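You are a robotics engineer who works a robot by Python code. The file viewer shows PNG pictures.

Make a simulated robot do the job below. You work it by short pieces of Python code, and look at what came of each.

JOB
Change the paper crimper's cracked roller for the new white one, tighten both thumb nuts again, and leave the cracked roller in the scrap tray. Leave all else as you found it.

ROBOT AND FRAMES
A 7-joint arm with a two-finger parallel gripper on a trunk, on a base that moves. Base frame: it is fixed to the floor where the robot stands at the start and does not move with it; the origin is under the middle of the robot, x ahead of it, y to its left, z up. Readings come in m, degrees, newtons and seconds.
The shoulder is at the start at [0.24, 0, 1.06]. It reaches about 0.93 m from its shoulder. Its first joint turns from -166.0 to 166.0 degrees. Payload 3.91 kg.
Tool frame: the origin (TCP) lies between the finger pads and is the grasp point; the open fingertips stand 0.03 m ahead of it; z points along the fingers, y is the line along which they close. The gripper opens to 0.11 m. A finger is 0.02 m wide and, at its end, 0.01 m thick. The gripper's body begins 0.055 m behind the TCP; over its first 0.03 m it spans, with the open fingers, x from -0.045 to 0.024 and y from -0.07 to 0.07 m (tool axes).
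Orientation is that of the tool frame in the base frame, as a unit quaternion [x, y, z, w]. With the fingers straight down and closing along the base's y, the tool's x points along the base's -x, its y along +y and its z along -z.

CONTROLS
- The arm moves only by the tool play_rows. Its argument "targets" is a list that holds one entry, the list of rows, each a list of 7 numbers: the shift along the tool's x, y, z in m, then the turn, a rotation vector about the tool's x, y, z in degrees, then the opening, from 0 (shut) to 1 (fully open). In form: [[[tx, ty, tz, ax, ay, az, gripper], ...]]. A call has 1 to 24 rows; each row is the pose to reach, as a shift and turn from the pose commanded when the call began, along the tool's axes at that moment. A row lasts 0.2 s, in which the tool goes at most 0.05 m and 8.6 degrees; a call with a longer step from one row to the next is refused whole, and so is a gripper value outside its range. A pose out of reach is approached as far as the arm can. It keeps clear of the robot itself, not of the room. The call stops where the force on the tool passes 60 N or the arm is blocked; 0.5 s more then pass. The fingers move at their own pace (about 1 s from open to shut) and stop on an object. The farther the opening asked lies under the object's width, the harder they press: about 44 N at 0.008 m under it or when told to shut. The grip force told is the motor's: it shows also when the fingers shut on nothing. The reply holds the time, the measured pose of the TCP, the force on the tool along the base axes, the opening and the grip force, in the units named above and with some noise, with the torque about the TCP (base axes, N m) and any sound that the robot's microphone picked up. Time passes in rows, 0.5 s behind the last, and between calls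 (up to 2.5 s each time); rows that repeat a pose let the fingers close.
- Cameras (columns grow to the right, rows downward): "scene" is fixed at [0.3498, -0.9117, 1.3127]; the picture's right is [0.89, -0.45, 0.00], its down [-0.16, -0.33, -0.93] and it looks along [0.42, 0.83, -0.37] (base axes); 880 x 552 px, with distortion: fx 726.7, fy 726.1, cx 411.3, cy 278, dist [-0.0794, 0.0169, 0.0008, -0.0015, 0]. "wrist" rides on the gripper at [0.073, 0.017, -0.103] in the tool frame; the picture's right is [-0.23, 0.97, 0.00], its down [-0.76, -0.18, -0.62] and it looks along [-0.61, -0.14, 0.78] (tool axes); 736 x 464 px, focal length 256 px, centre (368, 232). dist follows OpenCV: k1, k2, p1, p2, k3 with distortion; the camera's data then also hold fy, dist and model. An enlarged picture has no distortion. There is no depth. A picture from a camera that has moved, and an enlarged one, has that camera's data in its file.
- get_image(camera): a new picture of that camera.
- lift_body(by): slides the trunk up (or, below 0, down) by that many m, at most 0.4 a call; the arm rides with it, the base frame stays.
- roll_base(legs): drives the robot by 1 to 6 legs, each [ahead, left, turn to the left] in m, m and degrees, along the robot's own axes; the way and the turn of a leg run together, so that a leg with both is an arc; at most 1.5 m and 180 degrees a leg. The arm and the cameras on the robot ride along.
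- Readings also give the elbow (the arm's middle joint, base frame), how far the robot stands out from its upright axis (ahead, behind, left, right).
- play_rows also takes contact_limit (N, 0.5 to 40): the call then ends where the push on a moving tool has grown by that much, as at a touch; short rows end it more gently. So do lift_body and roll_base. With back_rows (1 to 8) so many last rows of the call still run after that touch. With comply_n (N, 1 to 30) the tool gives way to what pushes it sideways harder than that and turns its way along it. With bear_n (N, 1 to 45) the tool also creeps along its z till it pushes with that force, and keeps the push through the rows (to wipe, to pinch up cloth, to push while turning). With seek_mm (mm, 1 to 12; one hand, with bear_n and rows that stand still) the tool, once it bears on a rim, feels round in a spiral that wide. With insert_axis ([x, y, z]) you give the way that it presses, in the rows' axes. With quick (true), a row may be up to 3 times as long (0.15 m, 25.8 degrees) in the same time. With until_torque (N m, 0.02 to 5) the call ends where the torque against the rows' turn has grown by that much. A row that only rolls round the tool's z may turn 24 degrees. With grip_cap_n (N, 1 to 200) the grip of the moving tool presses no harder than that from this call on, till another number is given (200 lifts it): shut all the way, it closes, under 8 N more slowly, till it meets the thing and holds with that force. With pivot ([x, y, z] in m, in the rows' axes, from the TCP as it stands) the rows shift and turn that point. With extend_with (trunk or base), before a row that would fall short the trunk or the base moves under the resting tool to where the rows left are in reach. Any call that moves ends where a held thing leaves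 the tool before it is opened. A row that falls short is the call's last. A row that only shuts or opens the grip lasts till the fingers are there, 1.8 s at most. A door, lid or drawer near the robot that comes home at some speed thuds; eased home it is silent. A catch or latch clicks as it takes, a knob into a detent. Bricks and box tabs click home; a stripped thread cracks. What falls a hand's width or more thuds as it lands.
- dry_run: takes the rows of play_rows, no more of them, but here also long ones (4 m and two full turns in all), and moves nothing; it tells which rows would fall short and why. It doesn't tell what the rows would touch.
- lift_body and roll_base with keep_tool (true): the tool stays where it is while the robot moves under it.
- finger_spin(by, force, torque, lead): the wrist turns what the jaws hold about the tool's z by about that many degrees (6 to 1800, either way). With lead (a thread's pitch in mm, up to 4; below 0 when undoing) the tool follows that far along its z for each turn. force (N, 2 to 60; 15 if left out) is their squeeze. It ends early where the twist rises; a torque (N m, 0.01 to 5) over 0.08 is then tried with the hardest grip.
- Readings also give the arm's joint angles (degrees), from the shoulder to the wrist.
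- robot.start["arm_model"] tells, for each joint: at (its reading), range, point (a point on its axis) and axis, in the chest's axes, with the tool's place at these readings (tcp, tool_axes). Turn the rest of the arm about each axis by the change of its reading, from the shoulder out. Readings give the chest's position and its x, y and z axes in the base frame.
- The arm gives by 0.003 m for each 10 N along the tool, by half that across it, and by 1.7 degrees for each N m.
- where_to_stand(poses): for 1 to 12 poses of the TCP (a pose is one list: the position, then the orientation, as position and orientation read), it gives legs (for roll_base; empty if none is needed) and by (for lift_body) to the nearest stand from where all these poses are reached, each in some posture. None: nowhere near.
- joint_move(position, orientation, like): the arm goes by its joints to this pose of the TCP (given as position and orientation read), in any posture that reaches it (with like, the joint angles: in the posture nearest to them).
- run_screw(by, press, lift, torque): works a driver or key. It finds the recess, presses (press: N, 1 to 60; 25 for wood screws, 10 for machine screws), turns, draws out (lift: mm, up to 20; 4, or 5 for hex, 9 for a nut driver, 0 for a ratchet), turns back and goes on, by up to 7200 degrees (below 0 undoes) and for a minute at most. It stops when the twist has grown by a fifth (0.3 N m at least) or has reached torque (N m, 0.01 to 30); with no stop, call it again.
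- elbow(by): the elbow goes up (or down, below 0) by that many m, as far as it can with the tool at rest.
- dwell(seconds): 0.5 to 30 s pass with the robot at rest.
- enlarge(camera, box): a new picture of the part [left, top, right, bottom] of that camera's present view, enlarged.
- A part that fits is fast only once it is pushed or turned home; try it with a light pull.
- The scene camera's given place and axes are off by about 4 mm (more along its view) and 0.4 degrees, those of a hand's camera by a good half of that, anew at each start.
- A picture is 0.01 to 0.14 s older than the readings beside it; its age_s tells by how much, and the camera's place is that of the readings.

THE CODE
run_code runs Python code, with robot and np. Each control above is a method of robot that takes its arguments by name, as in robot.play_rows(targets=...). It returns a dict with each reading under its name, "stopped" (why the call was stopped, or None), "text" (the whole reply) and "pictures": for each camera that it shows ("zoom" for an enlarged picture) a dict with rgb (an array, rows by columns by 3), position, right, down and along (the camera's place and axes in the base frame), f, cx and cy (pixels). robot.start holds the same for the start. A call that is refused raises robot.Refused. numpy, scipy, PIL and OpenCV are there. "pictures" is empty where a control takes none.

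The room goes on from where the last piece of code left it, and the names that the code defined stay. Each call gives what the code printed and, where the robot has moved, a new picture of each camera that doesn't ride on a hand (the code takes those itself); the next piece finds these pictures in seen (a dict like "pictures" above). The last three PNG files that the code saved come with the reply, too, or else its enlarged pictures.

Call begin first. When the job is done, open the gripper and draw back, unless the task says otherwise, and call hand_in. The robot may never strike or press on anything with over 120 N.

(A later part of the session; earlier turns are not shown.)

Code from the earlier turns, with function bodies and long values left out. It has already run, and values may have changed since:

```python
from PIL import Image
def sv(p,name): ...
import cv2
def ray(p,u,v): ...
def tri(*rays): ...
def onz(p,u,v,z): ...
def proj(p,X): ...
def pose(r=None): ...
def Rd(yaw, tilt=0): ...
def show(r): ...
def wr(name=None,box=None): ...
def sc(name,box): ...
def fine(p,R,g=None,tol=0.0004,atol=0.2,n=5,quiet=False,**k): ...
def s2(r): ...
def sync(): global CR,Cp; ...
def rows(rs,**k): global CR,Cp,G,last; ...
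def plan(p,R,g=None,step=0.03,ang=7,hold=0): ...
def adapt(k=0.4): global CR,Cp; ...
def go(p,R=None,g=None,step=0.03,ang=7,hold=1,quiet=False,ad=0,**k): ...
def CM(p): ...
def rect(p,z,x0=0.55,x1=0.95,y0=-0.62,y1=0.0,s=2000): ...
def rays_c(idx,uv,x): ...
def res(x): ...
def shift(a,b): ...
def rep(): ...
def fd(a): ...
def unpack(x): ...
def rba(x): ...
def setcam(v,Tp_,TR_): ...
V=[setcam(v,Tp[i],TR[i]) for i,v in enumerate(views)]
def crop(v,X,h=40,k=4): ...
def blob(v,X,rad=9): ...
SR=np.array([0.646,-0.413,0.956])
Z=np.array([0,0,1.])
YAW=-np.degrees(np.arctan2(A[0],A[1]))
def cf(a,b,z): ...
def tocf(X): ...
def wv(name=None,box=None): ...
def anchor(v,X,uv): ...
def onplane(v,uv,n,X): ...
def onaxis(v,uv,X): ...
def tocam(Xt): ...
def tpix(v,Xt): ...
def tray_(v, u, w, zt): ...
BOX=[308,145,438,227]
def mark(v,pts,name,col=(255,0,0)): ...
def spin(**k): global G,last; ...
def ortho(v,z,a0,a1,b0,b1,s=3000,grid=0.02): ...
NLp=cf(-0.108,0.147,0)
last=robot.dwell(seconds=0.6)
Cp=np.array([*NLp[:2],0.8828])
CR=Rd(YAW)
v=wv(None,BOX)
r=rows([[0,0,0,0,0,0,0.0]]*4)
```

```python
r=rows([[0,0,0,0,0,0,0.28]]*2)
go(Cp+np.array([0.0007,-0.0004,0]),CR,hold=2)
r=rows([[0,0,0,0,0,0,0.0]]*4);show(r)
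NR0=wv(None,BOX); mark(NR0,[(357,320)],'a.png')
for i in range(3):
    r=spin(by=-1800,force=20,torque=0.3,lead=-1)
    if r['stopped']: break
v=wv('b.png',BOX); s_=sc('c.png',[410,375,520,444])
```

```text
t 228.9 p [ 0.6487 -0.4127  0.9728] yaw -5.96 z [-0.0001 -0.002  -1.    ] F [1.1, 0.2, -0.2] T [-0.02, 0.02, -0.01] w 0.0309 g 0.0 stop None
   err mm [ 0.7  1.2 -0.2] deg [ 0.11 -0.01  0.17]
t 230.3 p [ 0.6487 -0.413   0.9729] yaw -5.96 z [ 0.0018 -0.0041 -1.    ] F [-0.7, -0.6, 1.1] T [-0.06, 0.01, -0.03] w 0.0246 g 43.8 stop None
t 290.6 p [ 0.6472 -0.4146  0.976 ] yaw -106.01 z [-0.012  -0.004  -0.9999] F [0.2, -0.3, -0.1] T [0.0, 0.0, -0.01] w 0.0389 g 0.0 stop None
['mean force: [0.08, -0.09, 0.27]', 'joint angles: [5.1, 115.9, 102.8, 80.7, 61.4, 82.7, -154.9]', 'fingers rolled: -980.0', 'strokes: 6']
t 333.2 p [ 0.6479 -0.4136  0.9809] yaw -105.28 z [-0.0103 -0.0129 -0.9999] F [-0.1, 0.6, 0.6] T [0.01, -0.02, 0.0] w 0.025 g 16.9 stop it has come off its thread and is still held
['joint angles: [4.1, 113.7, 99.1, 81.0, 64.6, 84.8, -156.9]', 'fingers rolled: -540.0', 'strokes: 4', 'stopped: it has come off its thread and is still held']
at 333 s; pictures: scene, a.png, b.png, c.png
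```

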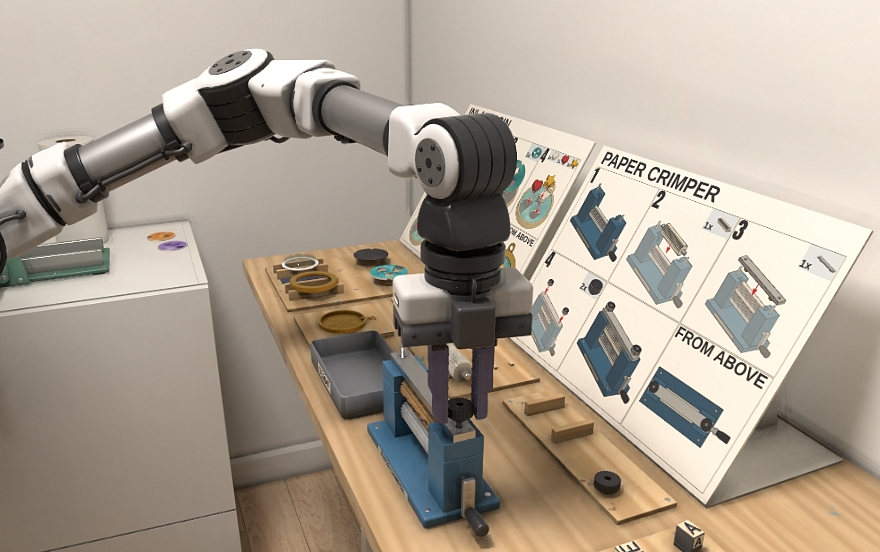

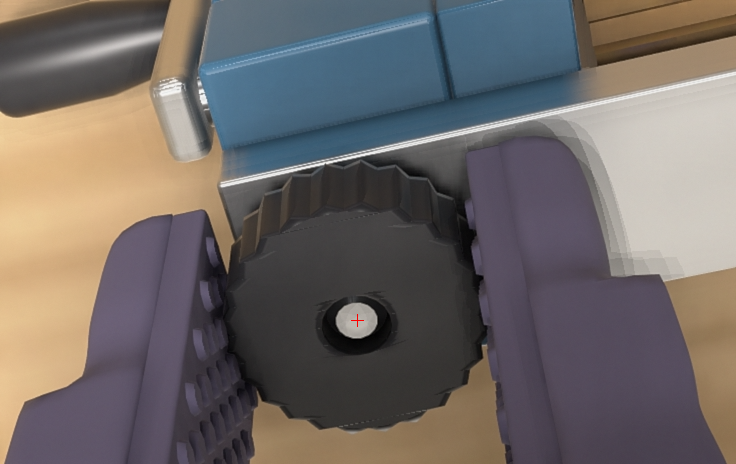

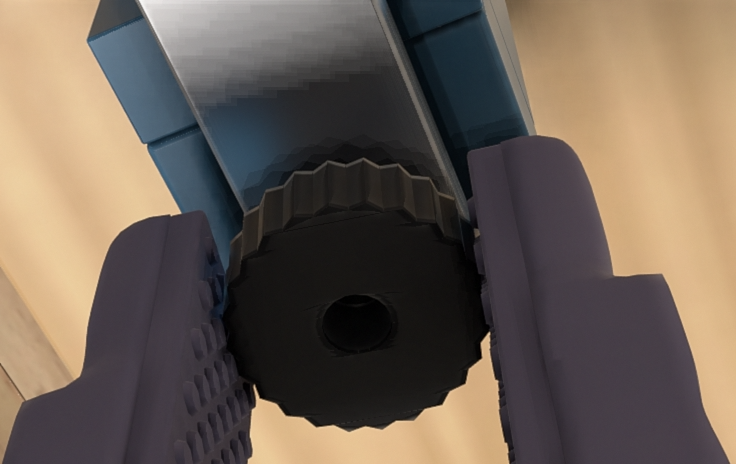

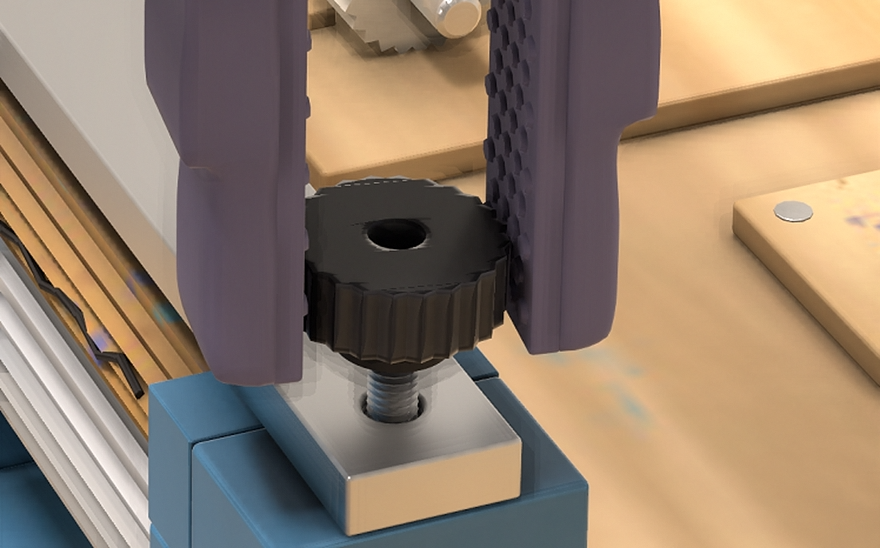

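```python
G=0.0
r=rows([[0,0,0,0,0,0,0]]*2)
r=go(Cp+np.array([0,0,0.019]),CR,step=0.003,contact_limit=8)
r=go([*SR[:2],1.03],CR,ad=0.3)
go([*SR[:2],1.03],Rd(174),ang=8,ad=0.3)
go(cf(-0.05,0.03,1.03),Rd(84),ang=8,ad=0.3)
NRp=cf(-0.02,0.095,0)
go(NRp+1.03*Z,Rd(YAW),ang=8,ad=0.3)
r=go(NRp+0.92*Z,Rd(YAW),ad=0.3,step=0.02);print(r['joint angles'])
v=wv('a.png'); s_=sc('b.png',[380,250,660,520])
```

```text
t 335.6 p [ 0.648  -0.4132  1.0009] yaw -105.21 z [-0.0103 -0.0129 -0.9999] F [0.5, 0.3, 0.2] T [0.0, 0.02, 0.01] w 0.0252 g 42.3 stop None
   err mm [0.1 0.4 1. ] deg [-0.   -0.   -0.07]
t 336.4 p [ 0.6462 -0.4138  1.0319] yaw -105.28 z [-0.0075 -0.0133 -0.9999] F [0.4, -0.2, -0.1] T [-0.03, 0.01, -0.02] w 0.0252 g 42.0 stop None
   err mm [-1.1 -0.3  1.9] deg [-0.16  0.02  0.  ]
t 339.0 p [ 0.6474 -0.4133  1.0308] yaw 174.16 z [-0.0002 -0.004  -1.    ] F [-0.5, -0.4, -0.3] T [-0.02, 0.01, 0.02] w 0.0252 g 42.4 stop None
   err mm [0.1 0.2 0.8] deg [-0.23  0.01 -0.16]
t 341.7 p [ 0.6797 -0.3922  1.0309] yaw 84.16 z [-0.0028  0.0001 -1.    ] F [-0.1, -0.8, -0.2] T [0.03, 0.02, 0.0] w 0.0252 g 42.5 stop None
   err mm [0.1 0.6 0.9] deg [-0.16  0.01 -0.16]
t 344.6 p [ 0.7461 -0.3698  1.0298] yaw -5.85 z [ 0.0039 -0.0022 -1.    ] F [0.7, -0.7, 0.0] T [0.02, -0.01, 0.0] w 0.0252 g 41.9 stop None
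   err mm [-1.2 -0.3 -0.2] deg [ 0.1  -0.23  0.05]
t 346.2 p [ 0.7482 -0.368   0.9192] yaw -5.73 z [-0.004   0.0002 -1.    ] F [1.0, 0.3, 0.1] T [0.02, 0.02, 0.02] w 0.0252 g 42.0 stop None
   err mm [ 0.9  1.5 -0.8] deg [ 0.01  0.23 -0.06]
[1.0, 94.9, 87.0, 69.7, 86.3, 94.6, 114.9]
at 346 s; pictures: scene, a.png, b.png
```

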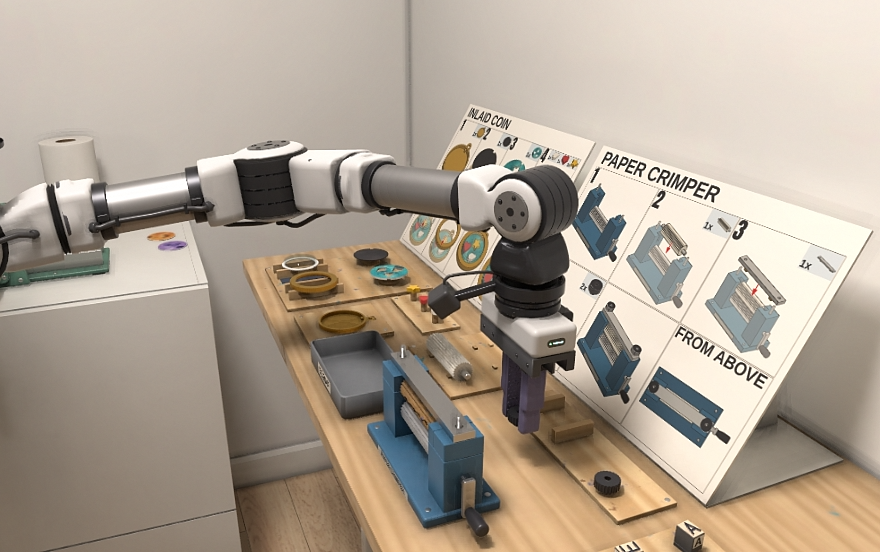

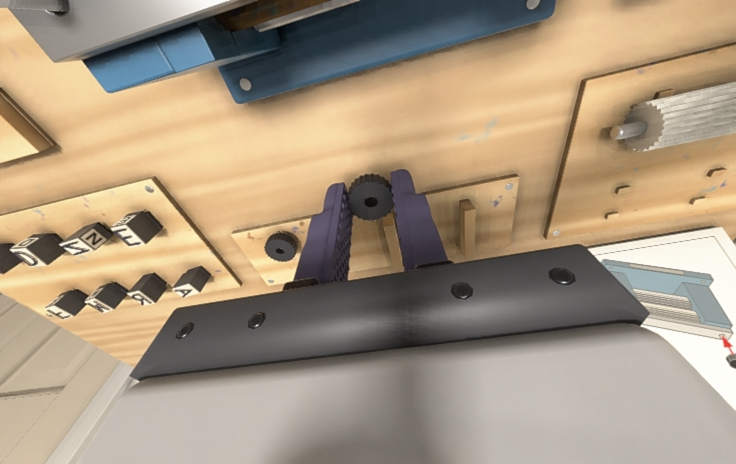

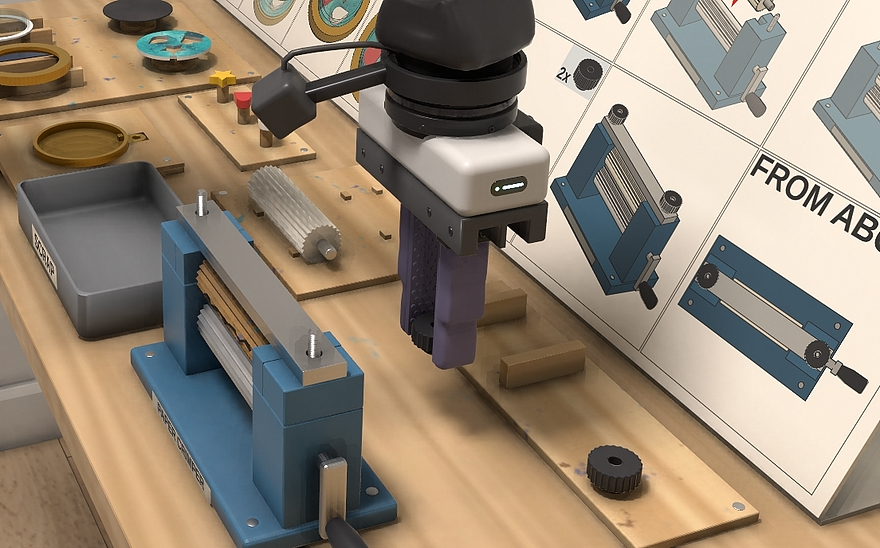

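```python
r=go(NRp+0.888*Z,Rd(YAW),step=0.008,contact_limit=5)
assert not r['stopped']
r=go(NRp+0.870*Z,Rd(YAW),step=0.001,hold=0,contact_limit=2.5)
assert r['stopped']
NR_rel=np.array([*NRp[:2],Cp[2]]);Cp=NR_rel.copy();CR=Rd(YAW)
NRv=wv('a.png',BOX)
r=rows([[0,0,0,0,0,0,0.36]]*4);show(r)
go(NRp+0.92*Z,Rd(YAW),step=0.01)
go(NRp+1.02*Z,Rd(YAW),ad=0.2)
go(cf(0,0,1.02),Rd(YAW+90),ang=8,ad=0.2,g=0.4)
v=wv('b.png')
```

```text
t 347.8 p [ 0.7473 -0.3693  0.889 ] yaw -5.85 z [-0.0019  0.0021 -1.    ] F [-1.1, -0.1, -0.6] T [0.01, -0.01, 0.01] w 0.0252 g 42.7 stop None
   err mm [0.  0.2 1. ] deg [-0.11  0.12  0.05]
t 351.1 p [ 0.7462 -0.3708  0.8775] yaw -5.84 z [ 0.0001  0.002  -1.    ] F [0.2, 0.8, 0.8] T [0.0, 0.04, 0.02] w 0.0252 g 42.1 stop stopped in row 14: the force on the tool changed by as much as was asked; the commanded pose now lies on the row's line, as far along as the tool got
   err mm [-1.1 -1.3  7.5] deg [-0.11  0.01  0.05]
t 352.5 p [ 0.7462 -0.3708  0.8774] yaw -5.84 z [ 0.0001  0.002  -1.    ] F [0.4, -0.1, -0.6] T [0.04, -0.03, 0.01] w 0.0396 g 0.1 stop None
t 354.0 p [ 0.7475 -0.369   0.9202] yaw -5.84 z [ 0.0001  0.002  -1.    ] F [0.3, 0.4, -0.1] T [0.02, 0.03, 0.02] w 0.0396 g 0.1 stop None
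   err mm [0.2 0.5 0.2] deg [-0.11  0.01  0.05]
t 355.3 p [ 0.7473 -0.3695  1.0208] yaw -5.85 z [-0.0019  0.0021 -1.    ] F [-0.1, 1.2, -0.2] T [0.01, -0.02, 0.03] w 0.0396 g 0.1 stop None
   err mm [ 0.  -0.   0.8] deg [-0.11  0.12  0.05]
t 358.2 p [ 0.655  -0.3398  1.0182] yaw 84.25 z [ 0.003   0.0027 -1.    ] F [1.0, -1.3, 0.8] T [0.03, 0.01, 0.0] w 0.0437 g 0.1 stop None
   err mm [ 0.2  0.2 -1.8] deg [ 0.15 -0.17 -0.04]
at 358 s; pictures: scene, a.png, b.png
```

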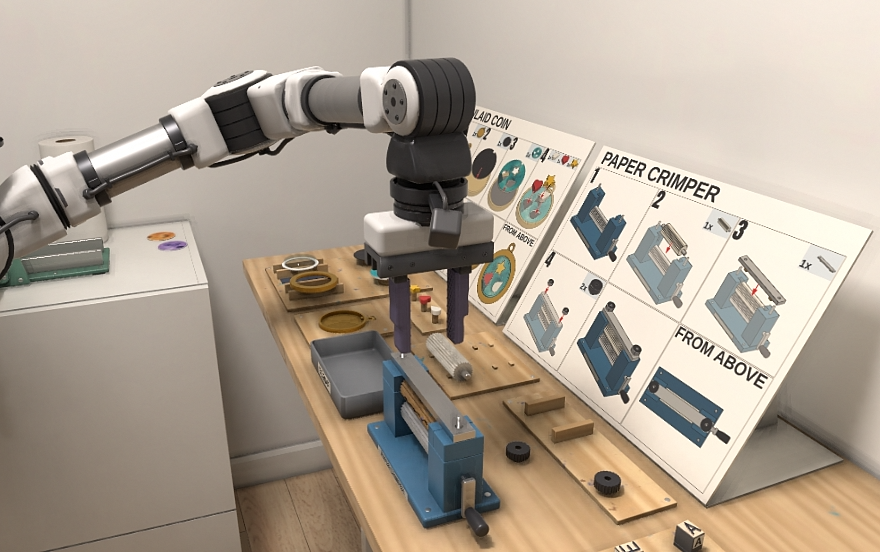

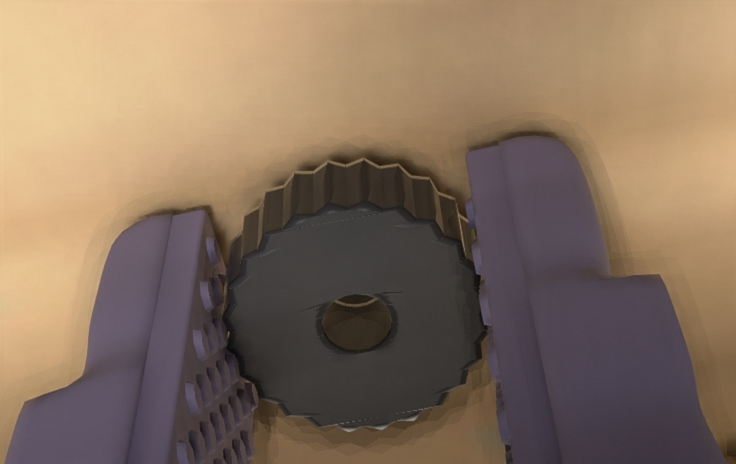

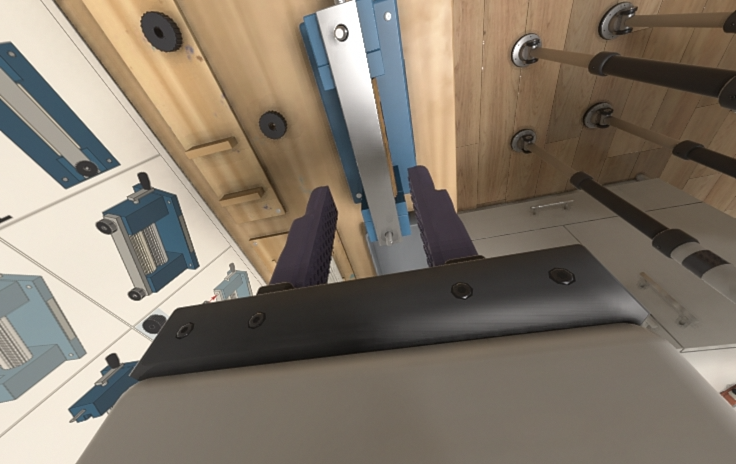

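```python
RB=Rd(YAW+90)
go(cf(0,0,0.985),RB,g=0.36,ad=0.2)
r=go(cf(0,0,0.9595),RB,step=0.004,contact_limit=4)
assert not r['stopped']
v=wv('a.png',[250,0,490,300])
r=rows([[0,0,0,0,0,0,0.24]]*2)
r=rows([[0,0,0,0,0,0,0.0]]*4);show(r)
last=robot.dwell(seconds=0.6);print(last['mean force'],last['wrist_torque'])
HB=[285,0,405,76]
BAR0=wv('b.png',HB); s_=sc('c.png',[360,330,510,450])
```

```text
t 359.0 p [ 0.6539 -0.3403  0.9845] yaw 84.25 z [ 0.003   0.0027 -1.    ] F [0.2, 0.2, -0.6] T [0.0, 0.03, 0.01] w 0.04 g 0.1 stop None
   err mm [-0.9 -0.3 -0.5] deg [ 0.15 -0.17 -0.04]
t 360.8 p [ 0.6545 -0.3403  0.9582] yaw 84.25 z [ 0.003   0.0027 -1.    ] F [0.3, -0.1, 0.5] T [0.01, -0.03, 0.03] w 0.04 g 0.0 stop None
   err mm [-0.3 -0.3 -1.3] deg [ 0.15 -0.17 -0.04]
t 363.2 p [ 0.6551 -0.341   0.961 ] yaw 84.25 z [ 0.003   0.0027 -1.    ] F [0.7, 0.8, 0.2] T [-0.01, -0.04, 0.0] w 0.0212 g 44.5 stop None
[-0.13, -0.01, 0.17] [0.0, 0.01, -0.03]
at 364 s; pictures: scene, a.png, b.png, c.png
```

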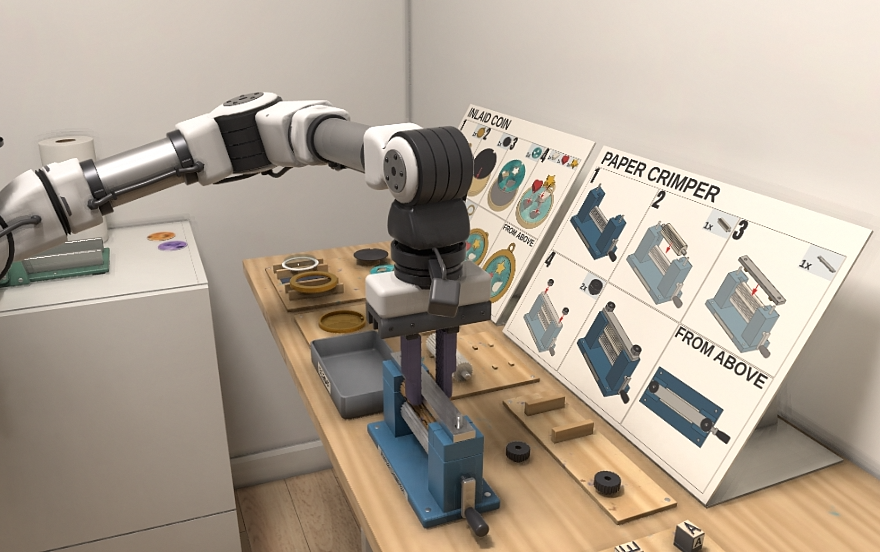

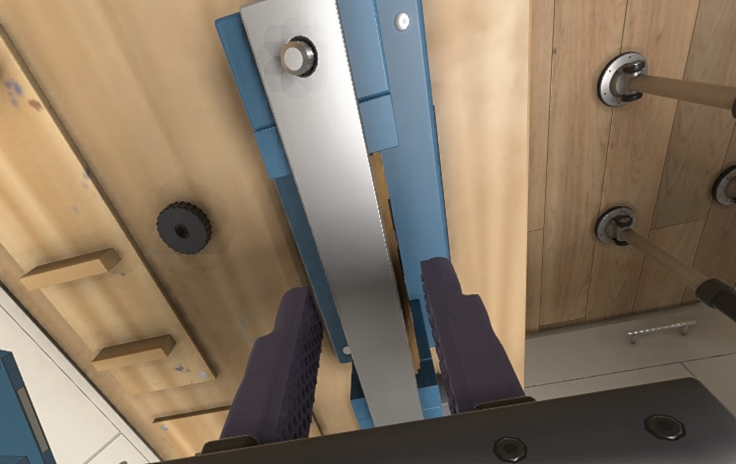

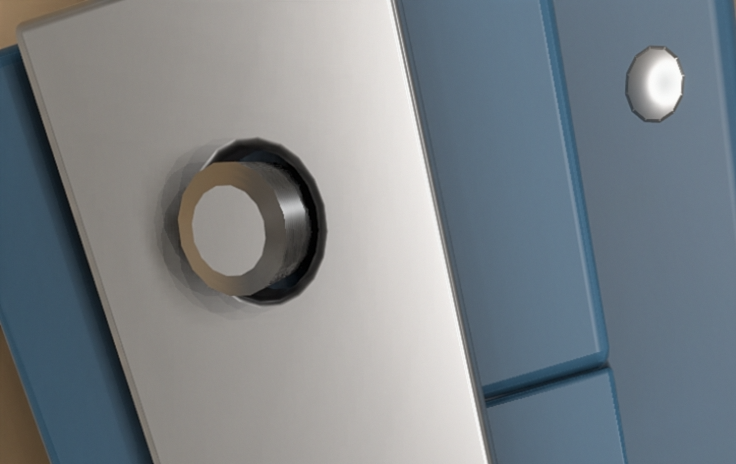

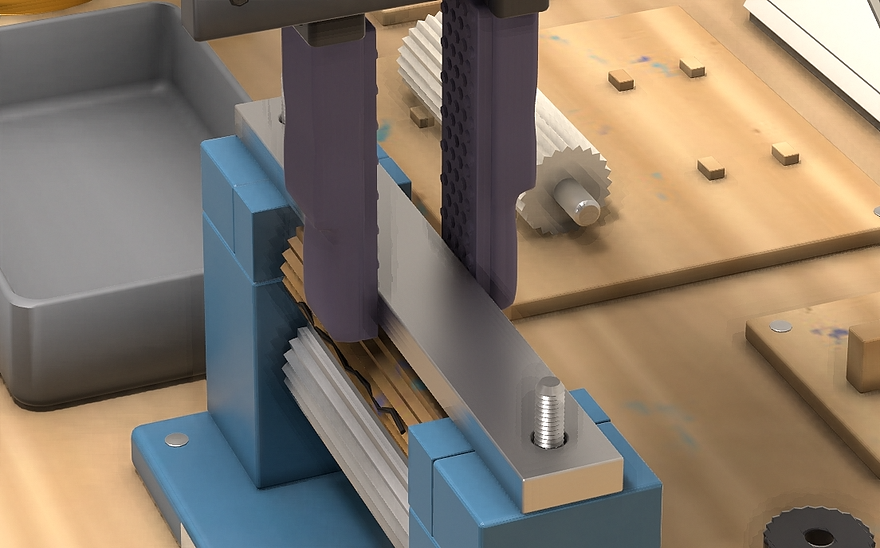

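```python
BARC=Cp.copy()
refs={}
for dz in (0.006,0.014,0.024,0.034):
    r=go(BARC+dz*Z,RB,step=0.002,contact_limit=8)
    if r['stopped']: break
    refs[dz]=wv(None,HB)
Image.fromarray(np.vstack([np.hstack([cv2.resize(refs[k]['rgb'],(480,303)) for k in ks]) for ks in ((0.006,0.014),(0.024,0.034))])).save('a.png')
s_=sc('c.png',[360,310,510,450])
```

```text
t 365.0 p [ 0.6539 -0.3405  0.9647] yaw 84.25 z [ 0.003   0.0027 -1.    ] F [-0.8, -0.2, -2.4] T [0.02, 0.02, 0.06] w 0.0212 g 43.8 stop None
   err mm [-0.9 -0.5 -0.8] deg [ 0.15 -0.17 -0.04]
t 366.4 p [ 0.6538 -0.3407  0.974 ] yaw 84.25 z [ 0.003   0.0027 -1.    ] F [-0.1, -0.6, -2.3] T [0.04, 0.02, -0.02] w 0.0212 g 44.3 stop None
   err mm [-1.  -0.7  0.5] deg [ 0.15 -0.17 -0.04]
t 368.0 p [ 0.6545 -0.341   0.9843] yaw 84.25 z [ 0.003   0.0027 -1.    ] F [0.9, 1.0, -1.8] T [0.01, 0.04, 0.02] w 0.0212 g 44.3 stop None
   err mm [-0.3 -1.   0.8] deg [ 0.15 -0.17 -0.04]
t 369.7 p [ 0.6539 -0.3389  0.9938] yaw 84.25 z [ 0.003   0.0027 -1.    ] F [0.3, 1.0, -2.0] T [-0.03, 0.01, 0.01] w 0.0212 g 43.8 stop None
   err mm [-0.9  1.1  0.3] deg [ 0.15 -0.17 -0.04]
at 370 s; pictures: scene, a.png, c.png
```

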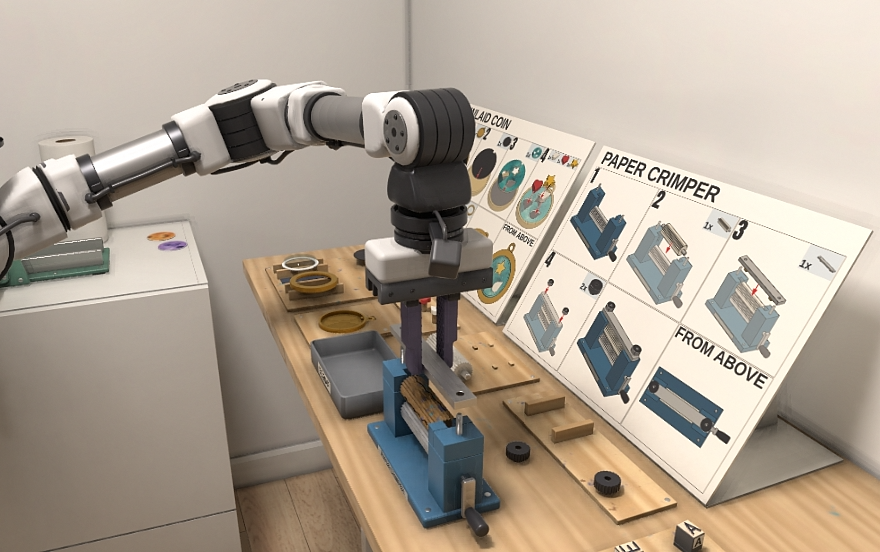

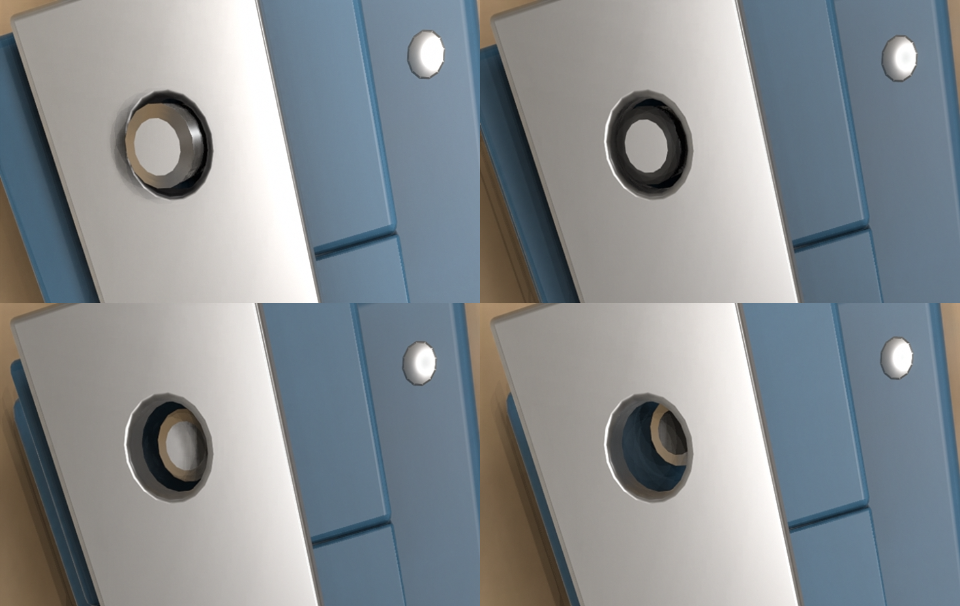

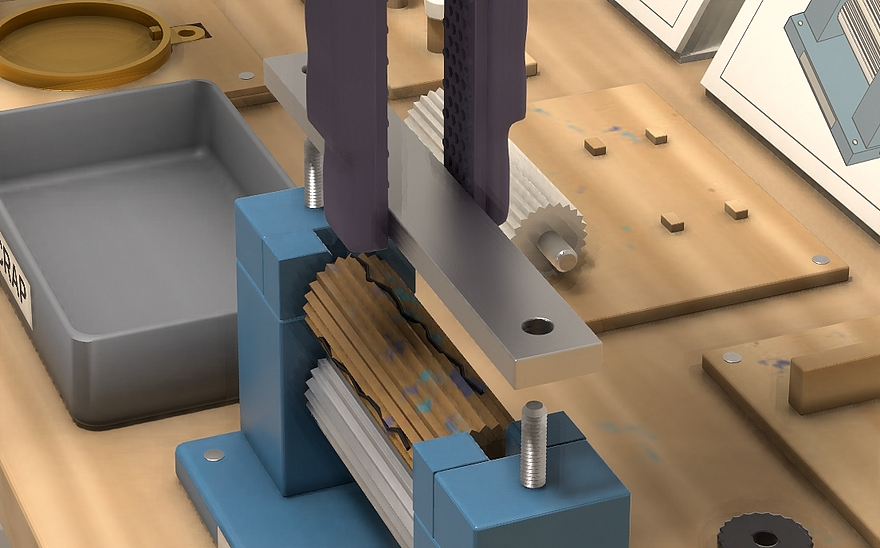

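```python
go(cf(0,0,1.03),RB,step=0.015)
BRp=cf(0.014,0.161,0)
go(BRp+1.03*Z,RB,step=0.025,ad=0.2)
r=go(BRp+0.925*Z,RB,step=0.015,ad=0.2);print(r['joint angles'])
v=wv('a.png'); s_=sc('c.png',[480,330,680,500])
```

```text
t 370.7 p [ 0.6557 -0.3397  1.0301] yaw 84.25 z [ 0.003   0.0027 -1.    ] F [-0.8, 0.3, -2.0] T [0.0, -0.01, -0.02] w 0.0212 g 43.3 stop None
   err mm [0.9 0.3 0.1] deg [ 0.15 -0.17 -0.04]
t 372.7 p [ 0.8156 -0.3427  1.0297] yaw 84.25 z [ 0.003   0.0027 -1.    ] F [-0.2, -0.3, -2.5] T [-0.01, 0.01, 0.03] w 0.0212 g 44.0 stop None
   err mm [-0.8 -0.4 -0.3] deg [ 0.15 -0.17 -0.04]
t 374.5 p [ 0.8158 -0.3447  0.9252] yaw 84.25 z [ 0.003   0.0027 -1.    ] F [0.4, -1.1, -2.5] T [0.01, 0.01, 0.01] w 0.0212 g 44.0 stop None
   err mm [-0.6 -2.4  0.2] deg [ 0.15 -0.17 -0.04]
[3.9, 97.8, 92.6, 53.7, 82.3, 92.5, 38.2]
at 375 s; pictures: scene, a.png, c.png
```

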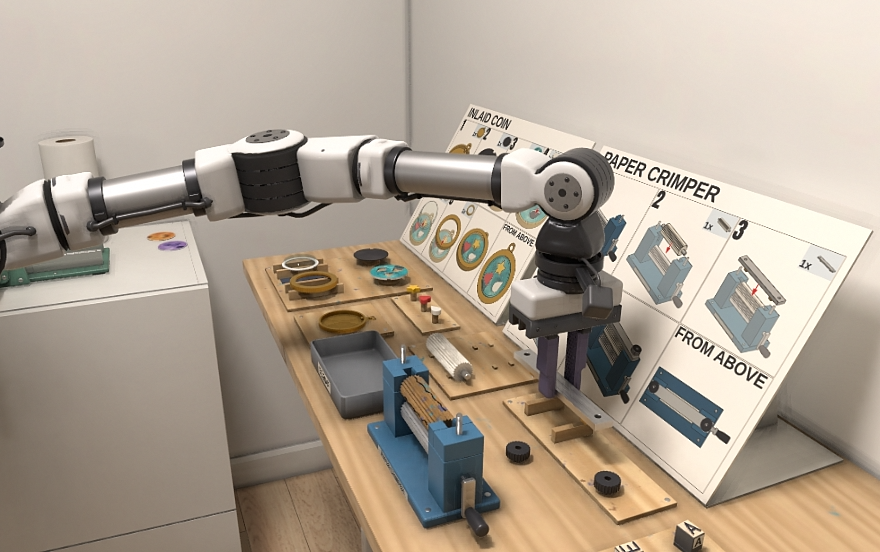

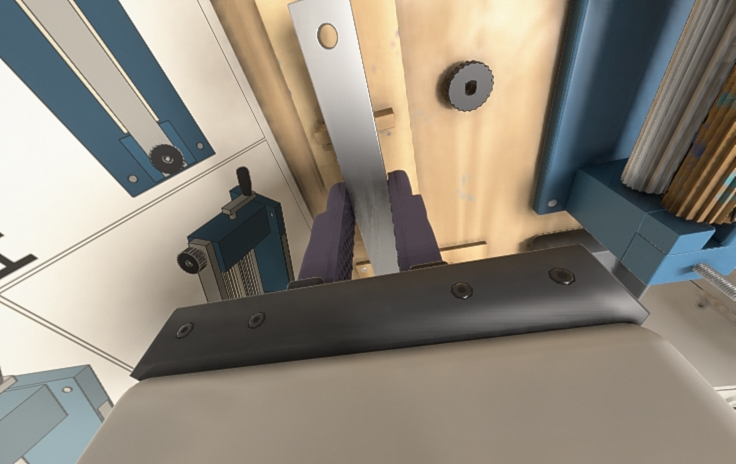

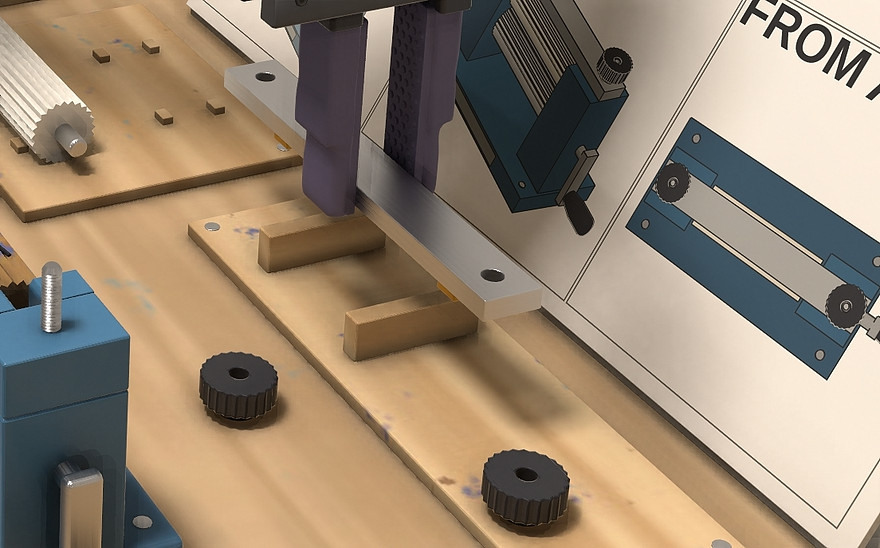

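```python
BRp=cf(0.014,0.163,0)
r=go(BRp+0.905*Z,RB,step=0.005,contact_limit=4)
assert not r['stopped']
r=go(BRp+0.884*Z,RB,step=0.001,hold=0,contact_limit=3.5)
last=robot.dwell(seconds=0.6);print(last['position'],last['mean force'],last['wrist_torque'])
v=wv('a.png',HB); s_=sc('c.png',[500,360,640,460])
```

```text
t 376.0 p [ 0.8179 -0.3428  0.9064] yaw 84.25 z [ 0.003   0.0027 -1.    ] F [0.6, -0.2, -2.6] T [-0.03, -0.01, -0.03] w 0.0212 g 44.3 stop None
   err mm [-0.5 -0.3  1.4] deg [ 0.15 -0.17 -0.04]
t 379.4 p [ 0.8197 -0.3426  0.8939] yaw 84.25 z [ 0.003   0.0027 -1.    ] F [-0.5, 0.4, -2.5] T [0.01, 0.02, -0.04] w 0.0212 g 44.4 stop stopped in row 14: the force on the tool changed by as much as was asked; the commanded pose now lies on the row's line, as far along as the tool got
   err mm [ 1.3 -0.1  9.9] deg [ 0.15 -0.17 -0.04]
[0.8198, -0.3426, 0.8939] [0.02, -0.36, -2.32] [0.0, 0.02, 0.02]
at 380 s; pictures: scene, a.png, c.png
```

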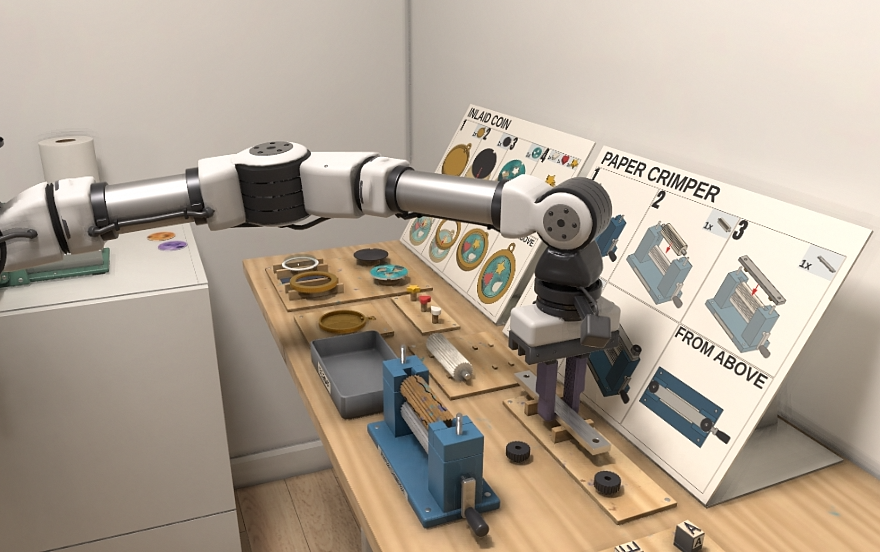

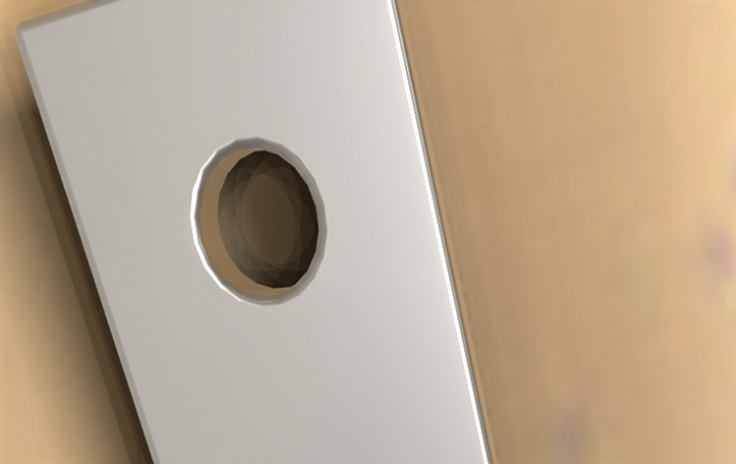

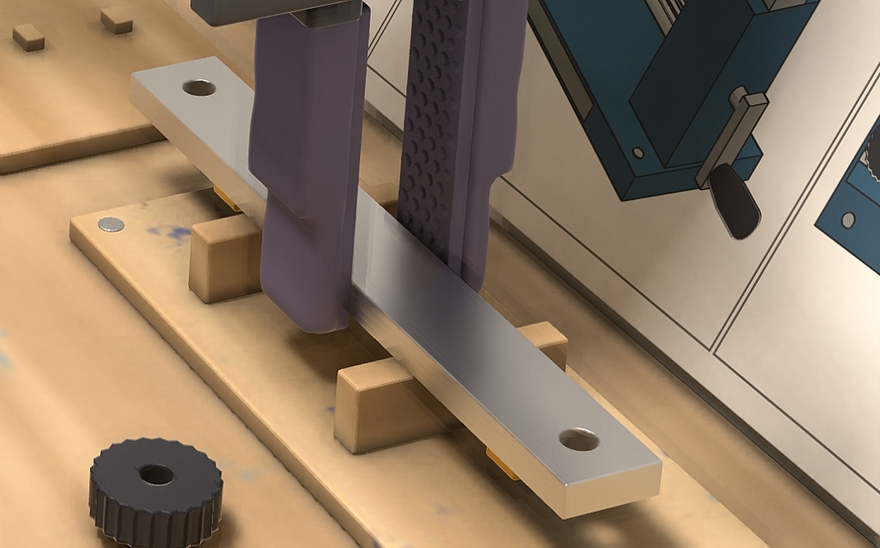

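```python
Cp=np.array([*BRp[:2],0.8935]);CR=RB
for i in range(3):
    r=rows([[0,0,0.0004,0,0,0,0]]*3); print(r['mean force'] if 'mean force' in r else r['force'])
    if r.get('mean force',r['force'])[2]>-0.8: break
BAR_rel=Cp.copy();print(BAR_rel)
r=rows([[0,0,0,0,0,0,0.34]]*4);show(r)
v=wv('a.png',HB)
go(BRp+0.93*Z,RB,step=0.01)
go(BRp+1.03*Z,RB,ad=0.2)
go(cf(0,0,1.01),RB,g=0.5,ad=0.2)
K1=wv('b.png',[230,0,530,290]); s_=sc('c.png',[370,340,500,460])
```

```text
[-0.23, -0.77, -0.19]
[ 0.8184 -0.3425  0.8931]
t 382.1 p [ 0.8188 -0.3428  0.8932] yaw 84.25 z [ 0.003   0.0027 -1.    ] F [-0.7, 0.2, 0.1] T [0.0, 0.0, 0.01] w 0.0376 g 0.0 stop None
t 383.3 p [ 0.8171 -0.3425  0.9331] yaw 84.25 z [ 0.0028 -0.0001 -1.    ] F [-0.4, 0.1, 1.1] T [0.0, 0.0, 0.03] w 0.0376 g 0.2 stop None
   err mm [-1.3  0.   3.1] deg [ 0.16 -0.01 -0.04]
t 384.5 p [ 0.8189 -0.3449  1.0308] yaw 84.25 z [ 0.0015  0.0013 -1.    ] F [0.2, 0.4, -0.3] T [0.01, -0.01, 0.0] w 0.0376 g 0.1 stop None
   err mm [ 0.5 -2.4  0.8] deg [ 0.08 -0.08 -0.04]
t 386.3 p [ 0.6552 -0.3407  1.0104] yaw 84.25 z [ 0.003   0.0027 -1.    ] F [-0.1, -0.5, 0.6] T [-0.01, 0.02, -0.01] w 0.0551 g 0.1 stop None
   err mm [ 0.4 -0.7  0.4] deg [ 0.15 -0.17 -0.04]
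at 386 s; pictures: scene, a.png, b.png, c.png
```

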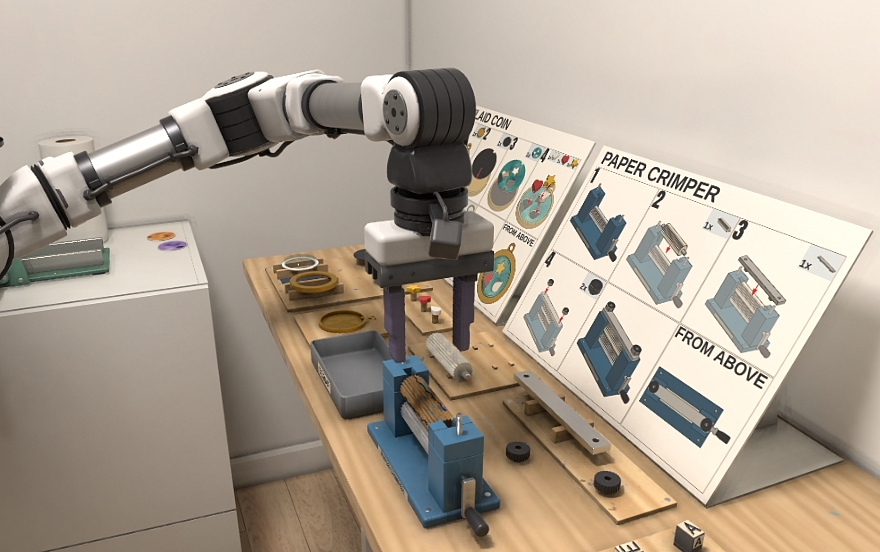

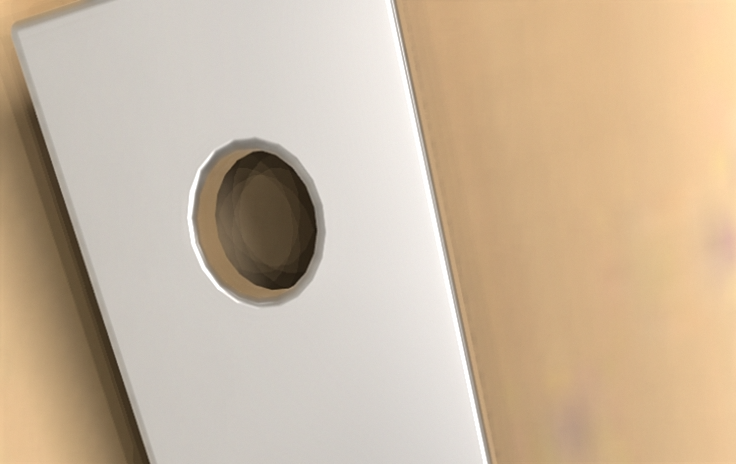

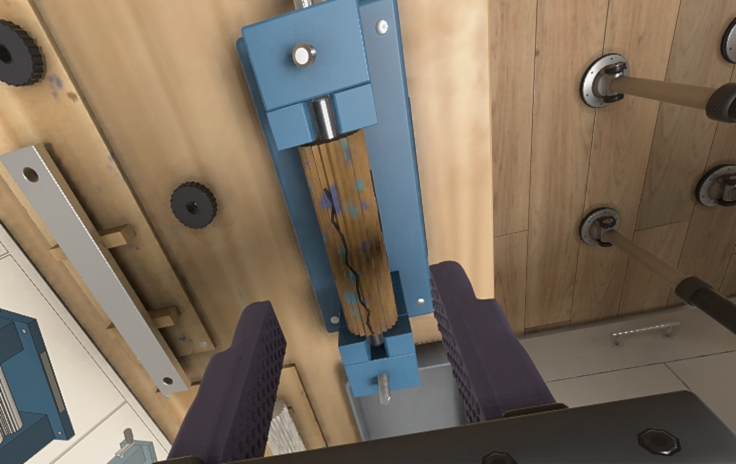

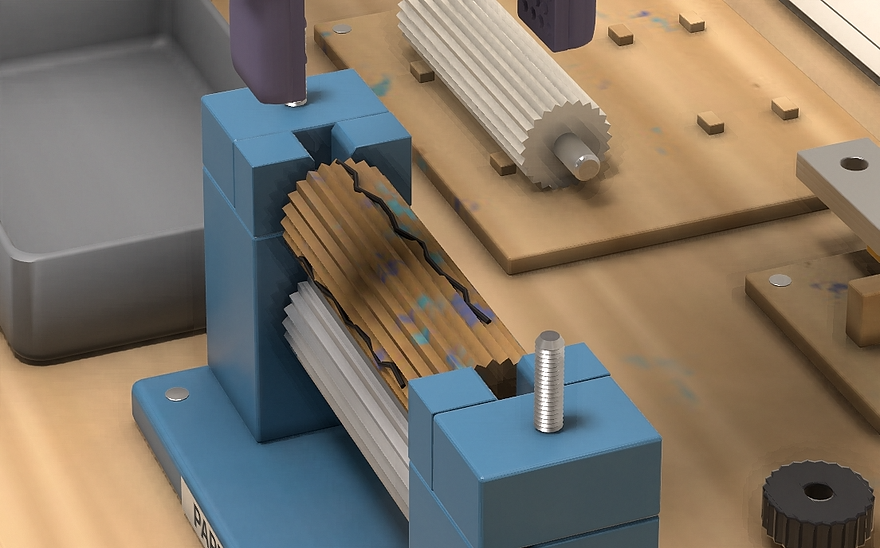

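```python
go(cf(0.02,0.017,1.0),RB,ad=0.2)
K2=wv('a.png',[240,0,380,88])
go(cf(0.125,0.017,1.0),RB,ad=0.2)
K3=wv('b.png',[240,0,380,88])
Image.fromarray(np.vstack([np.hstack([ortho(K2,z,-0.08,-0.03,-0.02,0.02,10000,0.005),ortho(K3,z,0.03,0.08,-0.02,0.02,10000,0.005)]) for z in (0.932,0.915)])).save('c.png')
```

```text
t 386.9 p [ 0.6739 -0.3223  1.0024] yaw 84.25 z [ 0.0015  0.0013 -1.    ] F [0.4, 0.6, -0.6] T [-0.05, 0.0, 0.01] w 0.0551 g 0.1 stop None
   err mm [ 0.2 -0.5  2.4] deg [ 0.08 -0.08 -0.04]
t 388.1 p [ 0.684  -0.2167  1.0001] yaw 84.09 z [ 0.0042 -0.0016 -1.    ] F [-0.8, 0.6, 0.7] T [-0.02, -0.01, -0.02] w 0.0551 g 0.1 stop None
   err mm [-0.3  0.6  0.1] deg [0.25 0.07 0.12]
at 388 s; pictures: scene, a.png, b.png, c.png
```

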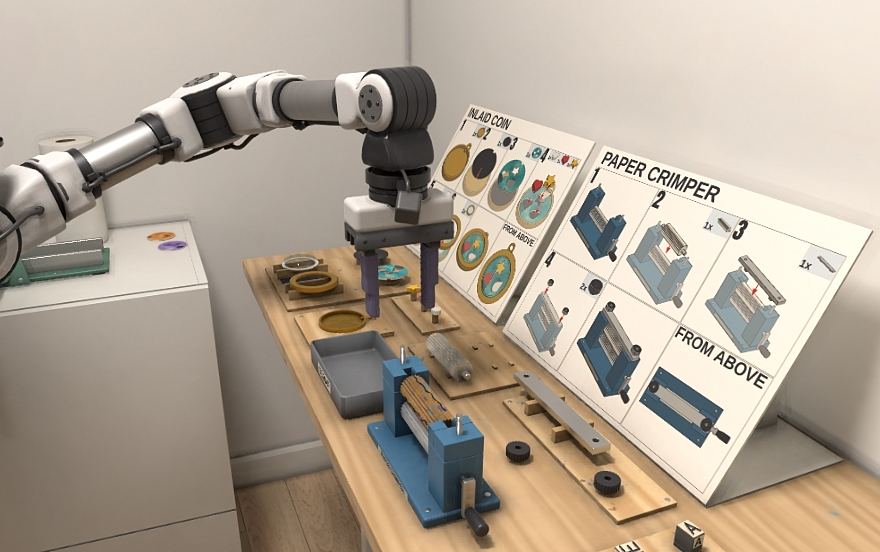

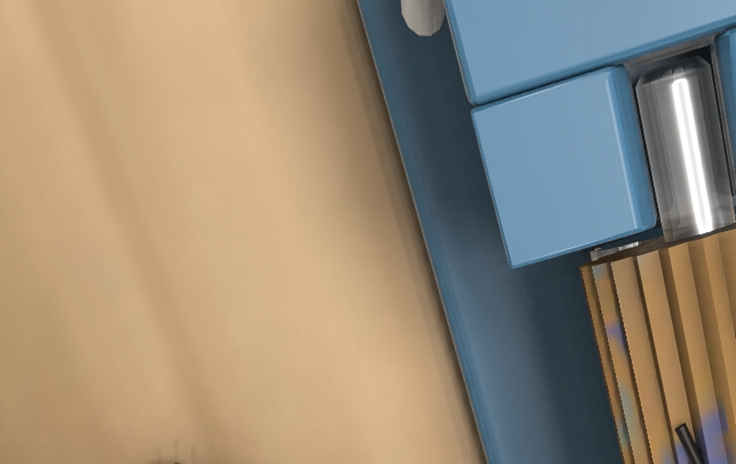

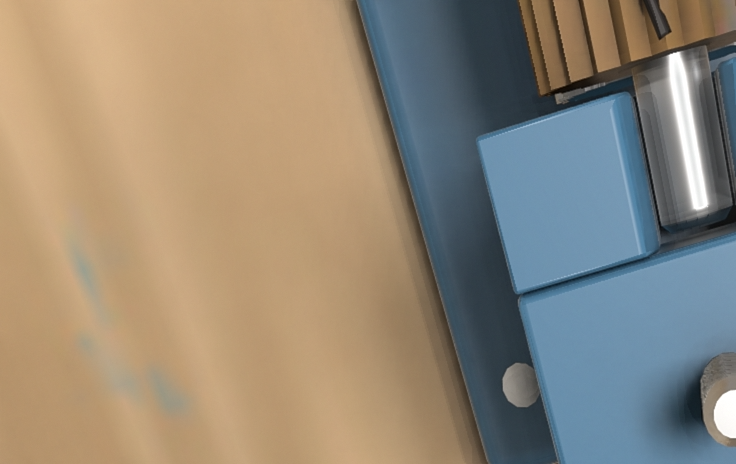

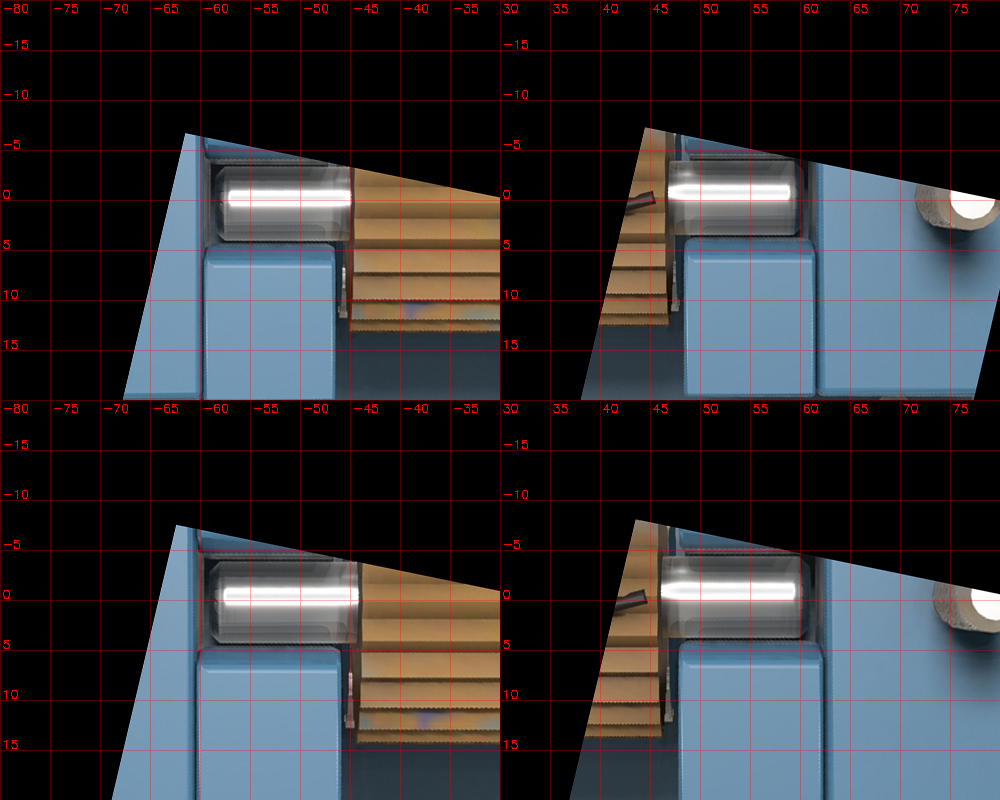

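```python
K4=wv(None,[168,10,568,262])
Image.fromarray(np.hstack([ortho(V[2],0.875,0.09,0.29,-0.10,0.14,2500),ortho(K4,0.875,0.09,0.29,-0.10,0.14,2500)])).save('a.png')
go(cf(0,0,1.0),RB,g=0.42,ad=0.2)
go(cf(0,0,0.965),RB,ad=0.2,step=0.015)
r=go(cf(0,0,0.936),RB,step=0.004,contact_limit=4)
assert not r['stopped']
r=rows([[0,0,0,0,0,0,0.30]]*2)
r=rows([[0,0,0,0,0,0,0.0]]*4);show(r)
last=robot.dwell(seconds=0.6);print(last['mean force'],last['wrist_torque'])
RBX=[290,40,430,128]
OLD0=wv('b.png',RBX); OLD0f=wv(None,[250,0,490,300]); s_=sc('c.png',[360,330,510,460])
```

```text
t 389.6 p [ 0.6544 -0.3385  0.998 ] yaw 84.09 z [ 0.0042 -0.0016 -1.    ] F [-0.5, 0.5, 0.4] T [-0.03, 0.01, 0.04] w 0.0465 g 0.1 stop None
   err mm [-0.4  1.5 -2. ] deg [0.25 0.07 0.12]
t 390.6 p [ 0.6546 -0.3391  0.9658] yaw 84.09 z [ 0.0042 -0.0016 -1.    ] F [-0.3, 0.2, 0.4] T [0.0, 0.0, 0.04] w 0.0465 g 0.1 stop None
   err mm [-0.2  0.9  0.8] deg [0.25 0.07 0.12]
t 392.6 p [ 0.6556 -0.3407  0.9348] yaw 84.16 z [-0.0054  0.0059 -1.    ] F [0.9, 0.1, 0.0] T [-0.02, -0.02, 0.0] w 0.0465 g 0.2 stop None
   err mm [ 0.8 -0.7 -1.2] deg [-0.34 -0.31  0.05]
t 395.0 p [ 0.6555 -0.3408  0.9348] yaw 84.16 z [-0.0054  0.0059 -1.    ] F [-0.6, 0.1, 1.1] T [-0.03, -0.01, 0.04] w 0.0258 g 44.4 stop None
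[-0.24, -0.12, 0.01] [0.01, 0.01, 0.0]
at 396 s; pictures: scene, a.png, b.png, c.png
```

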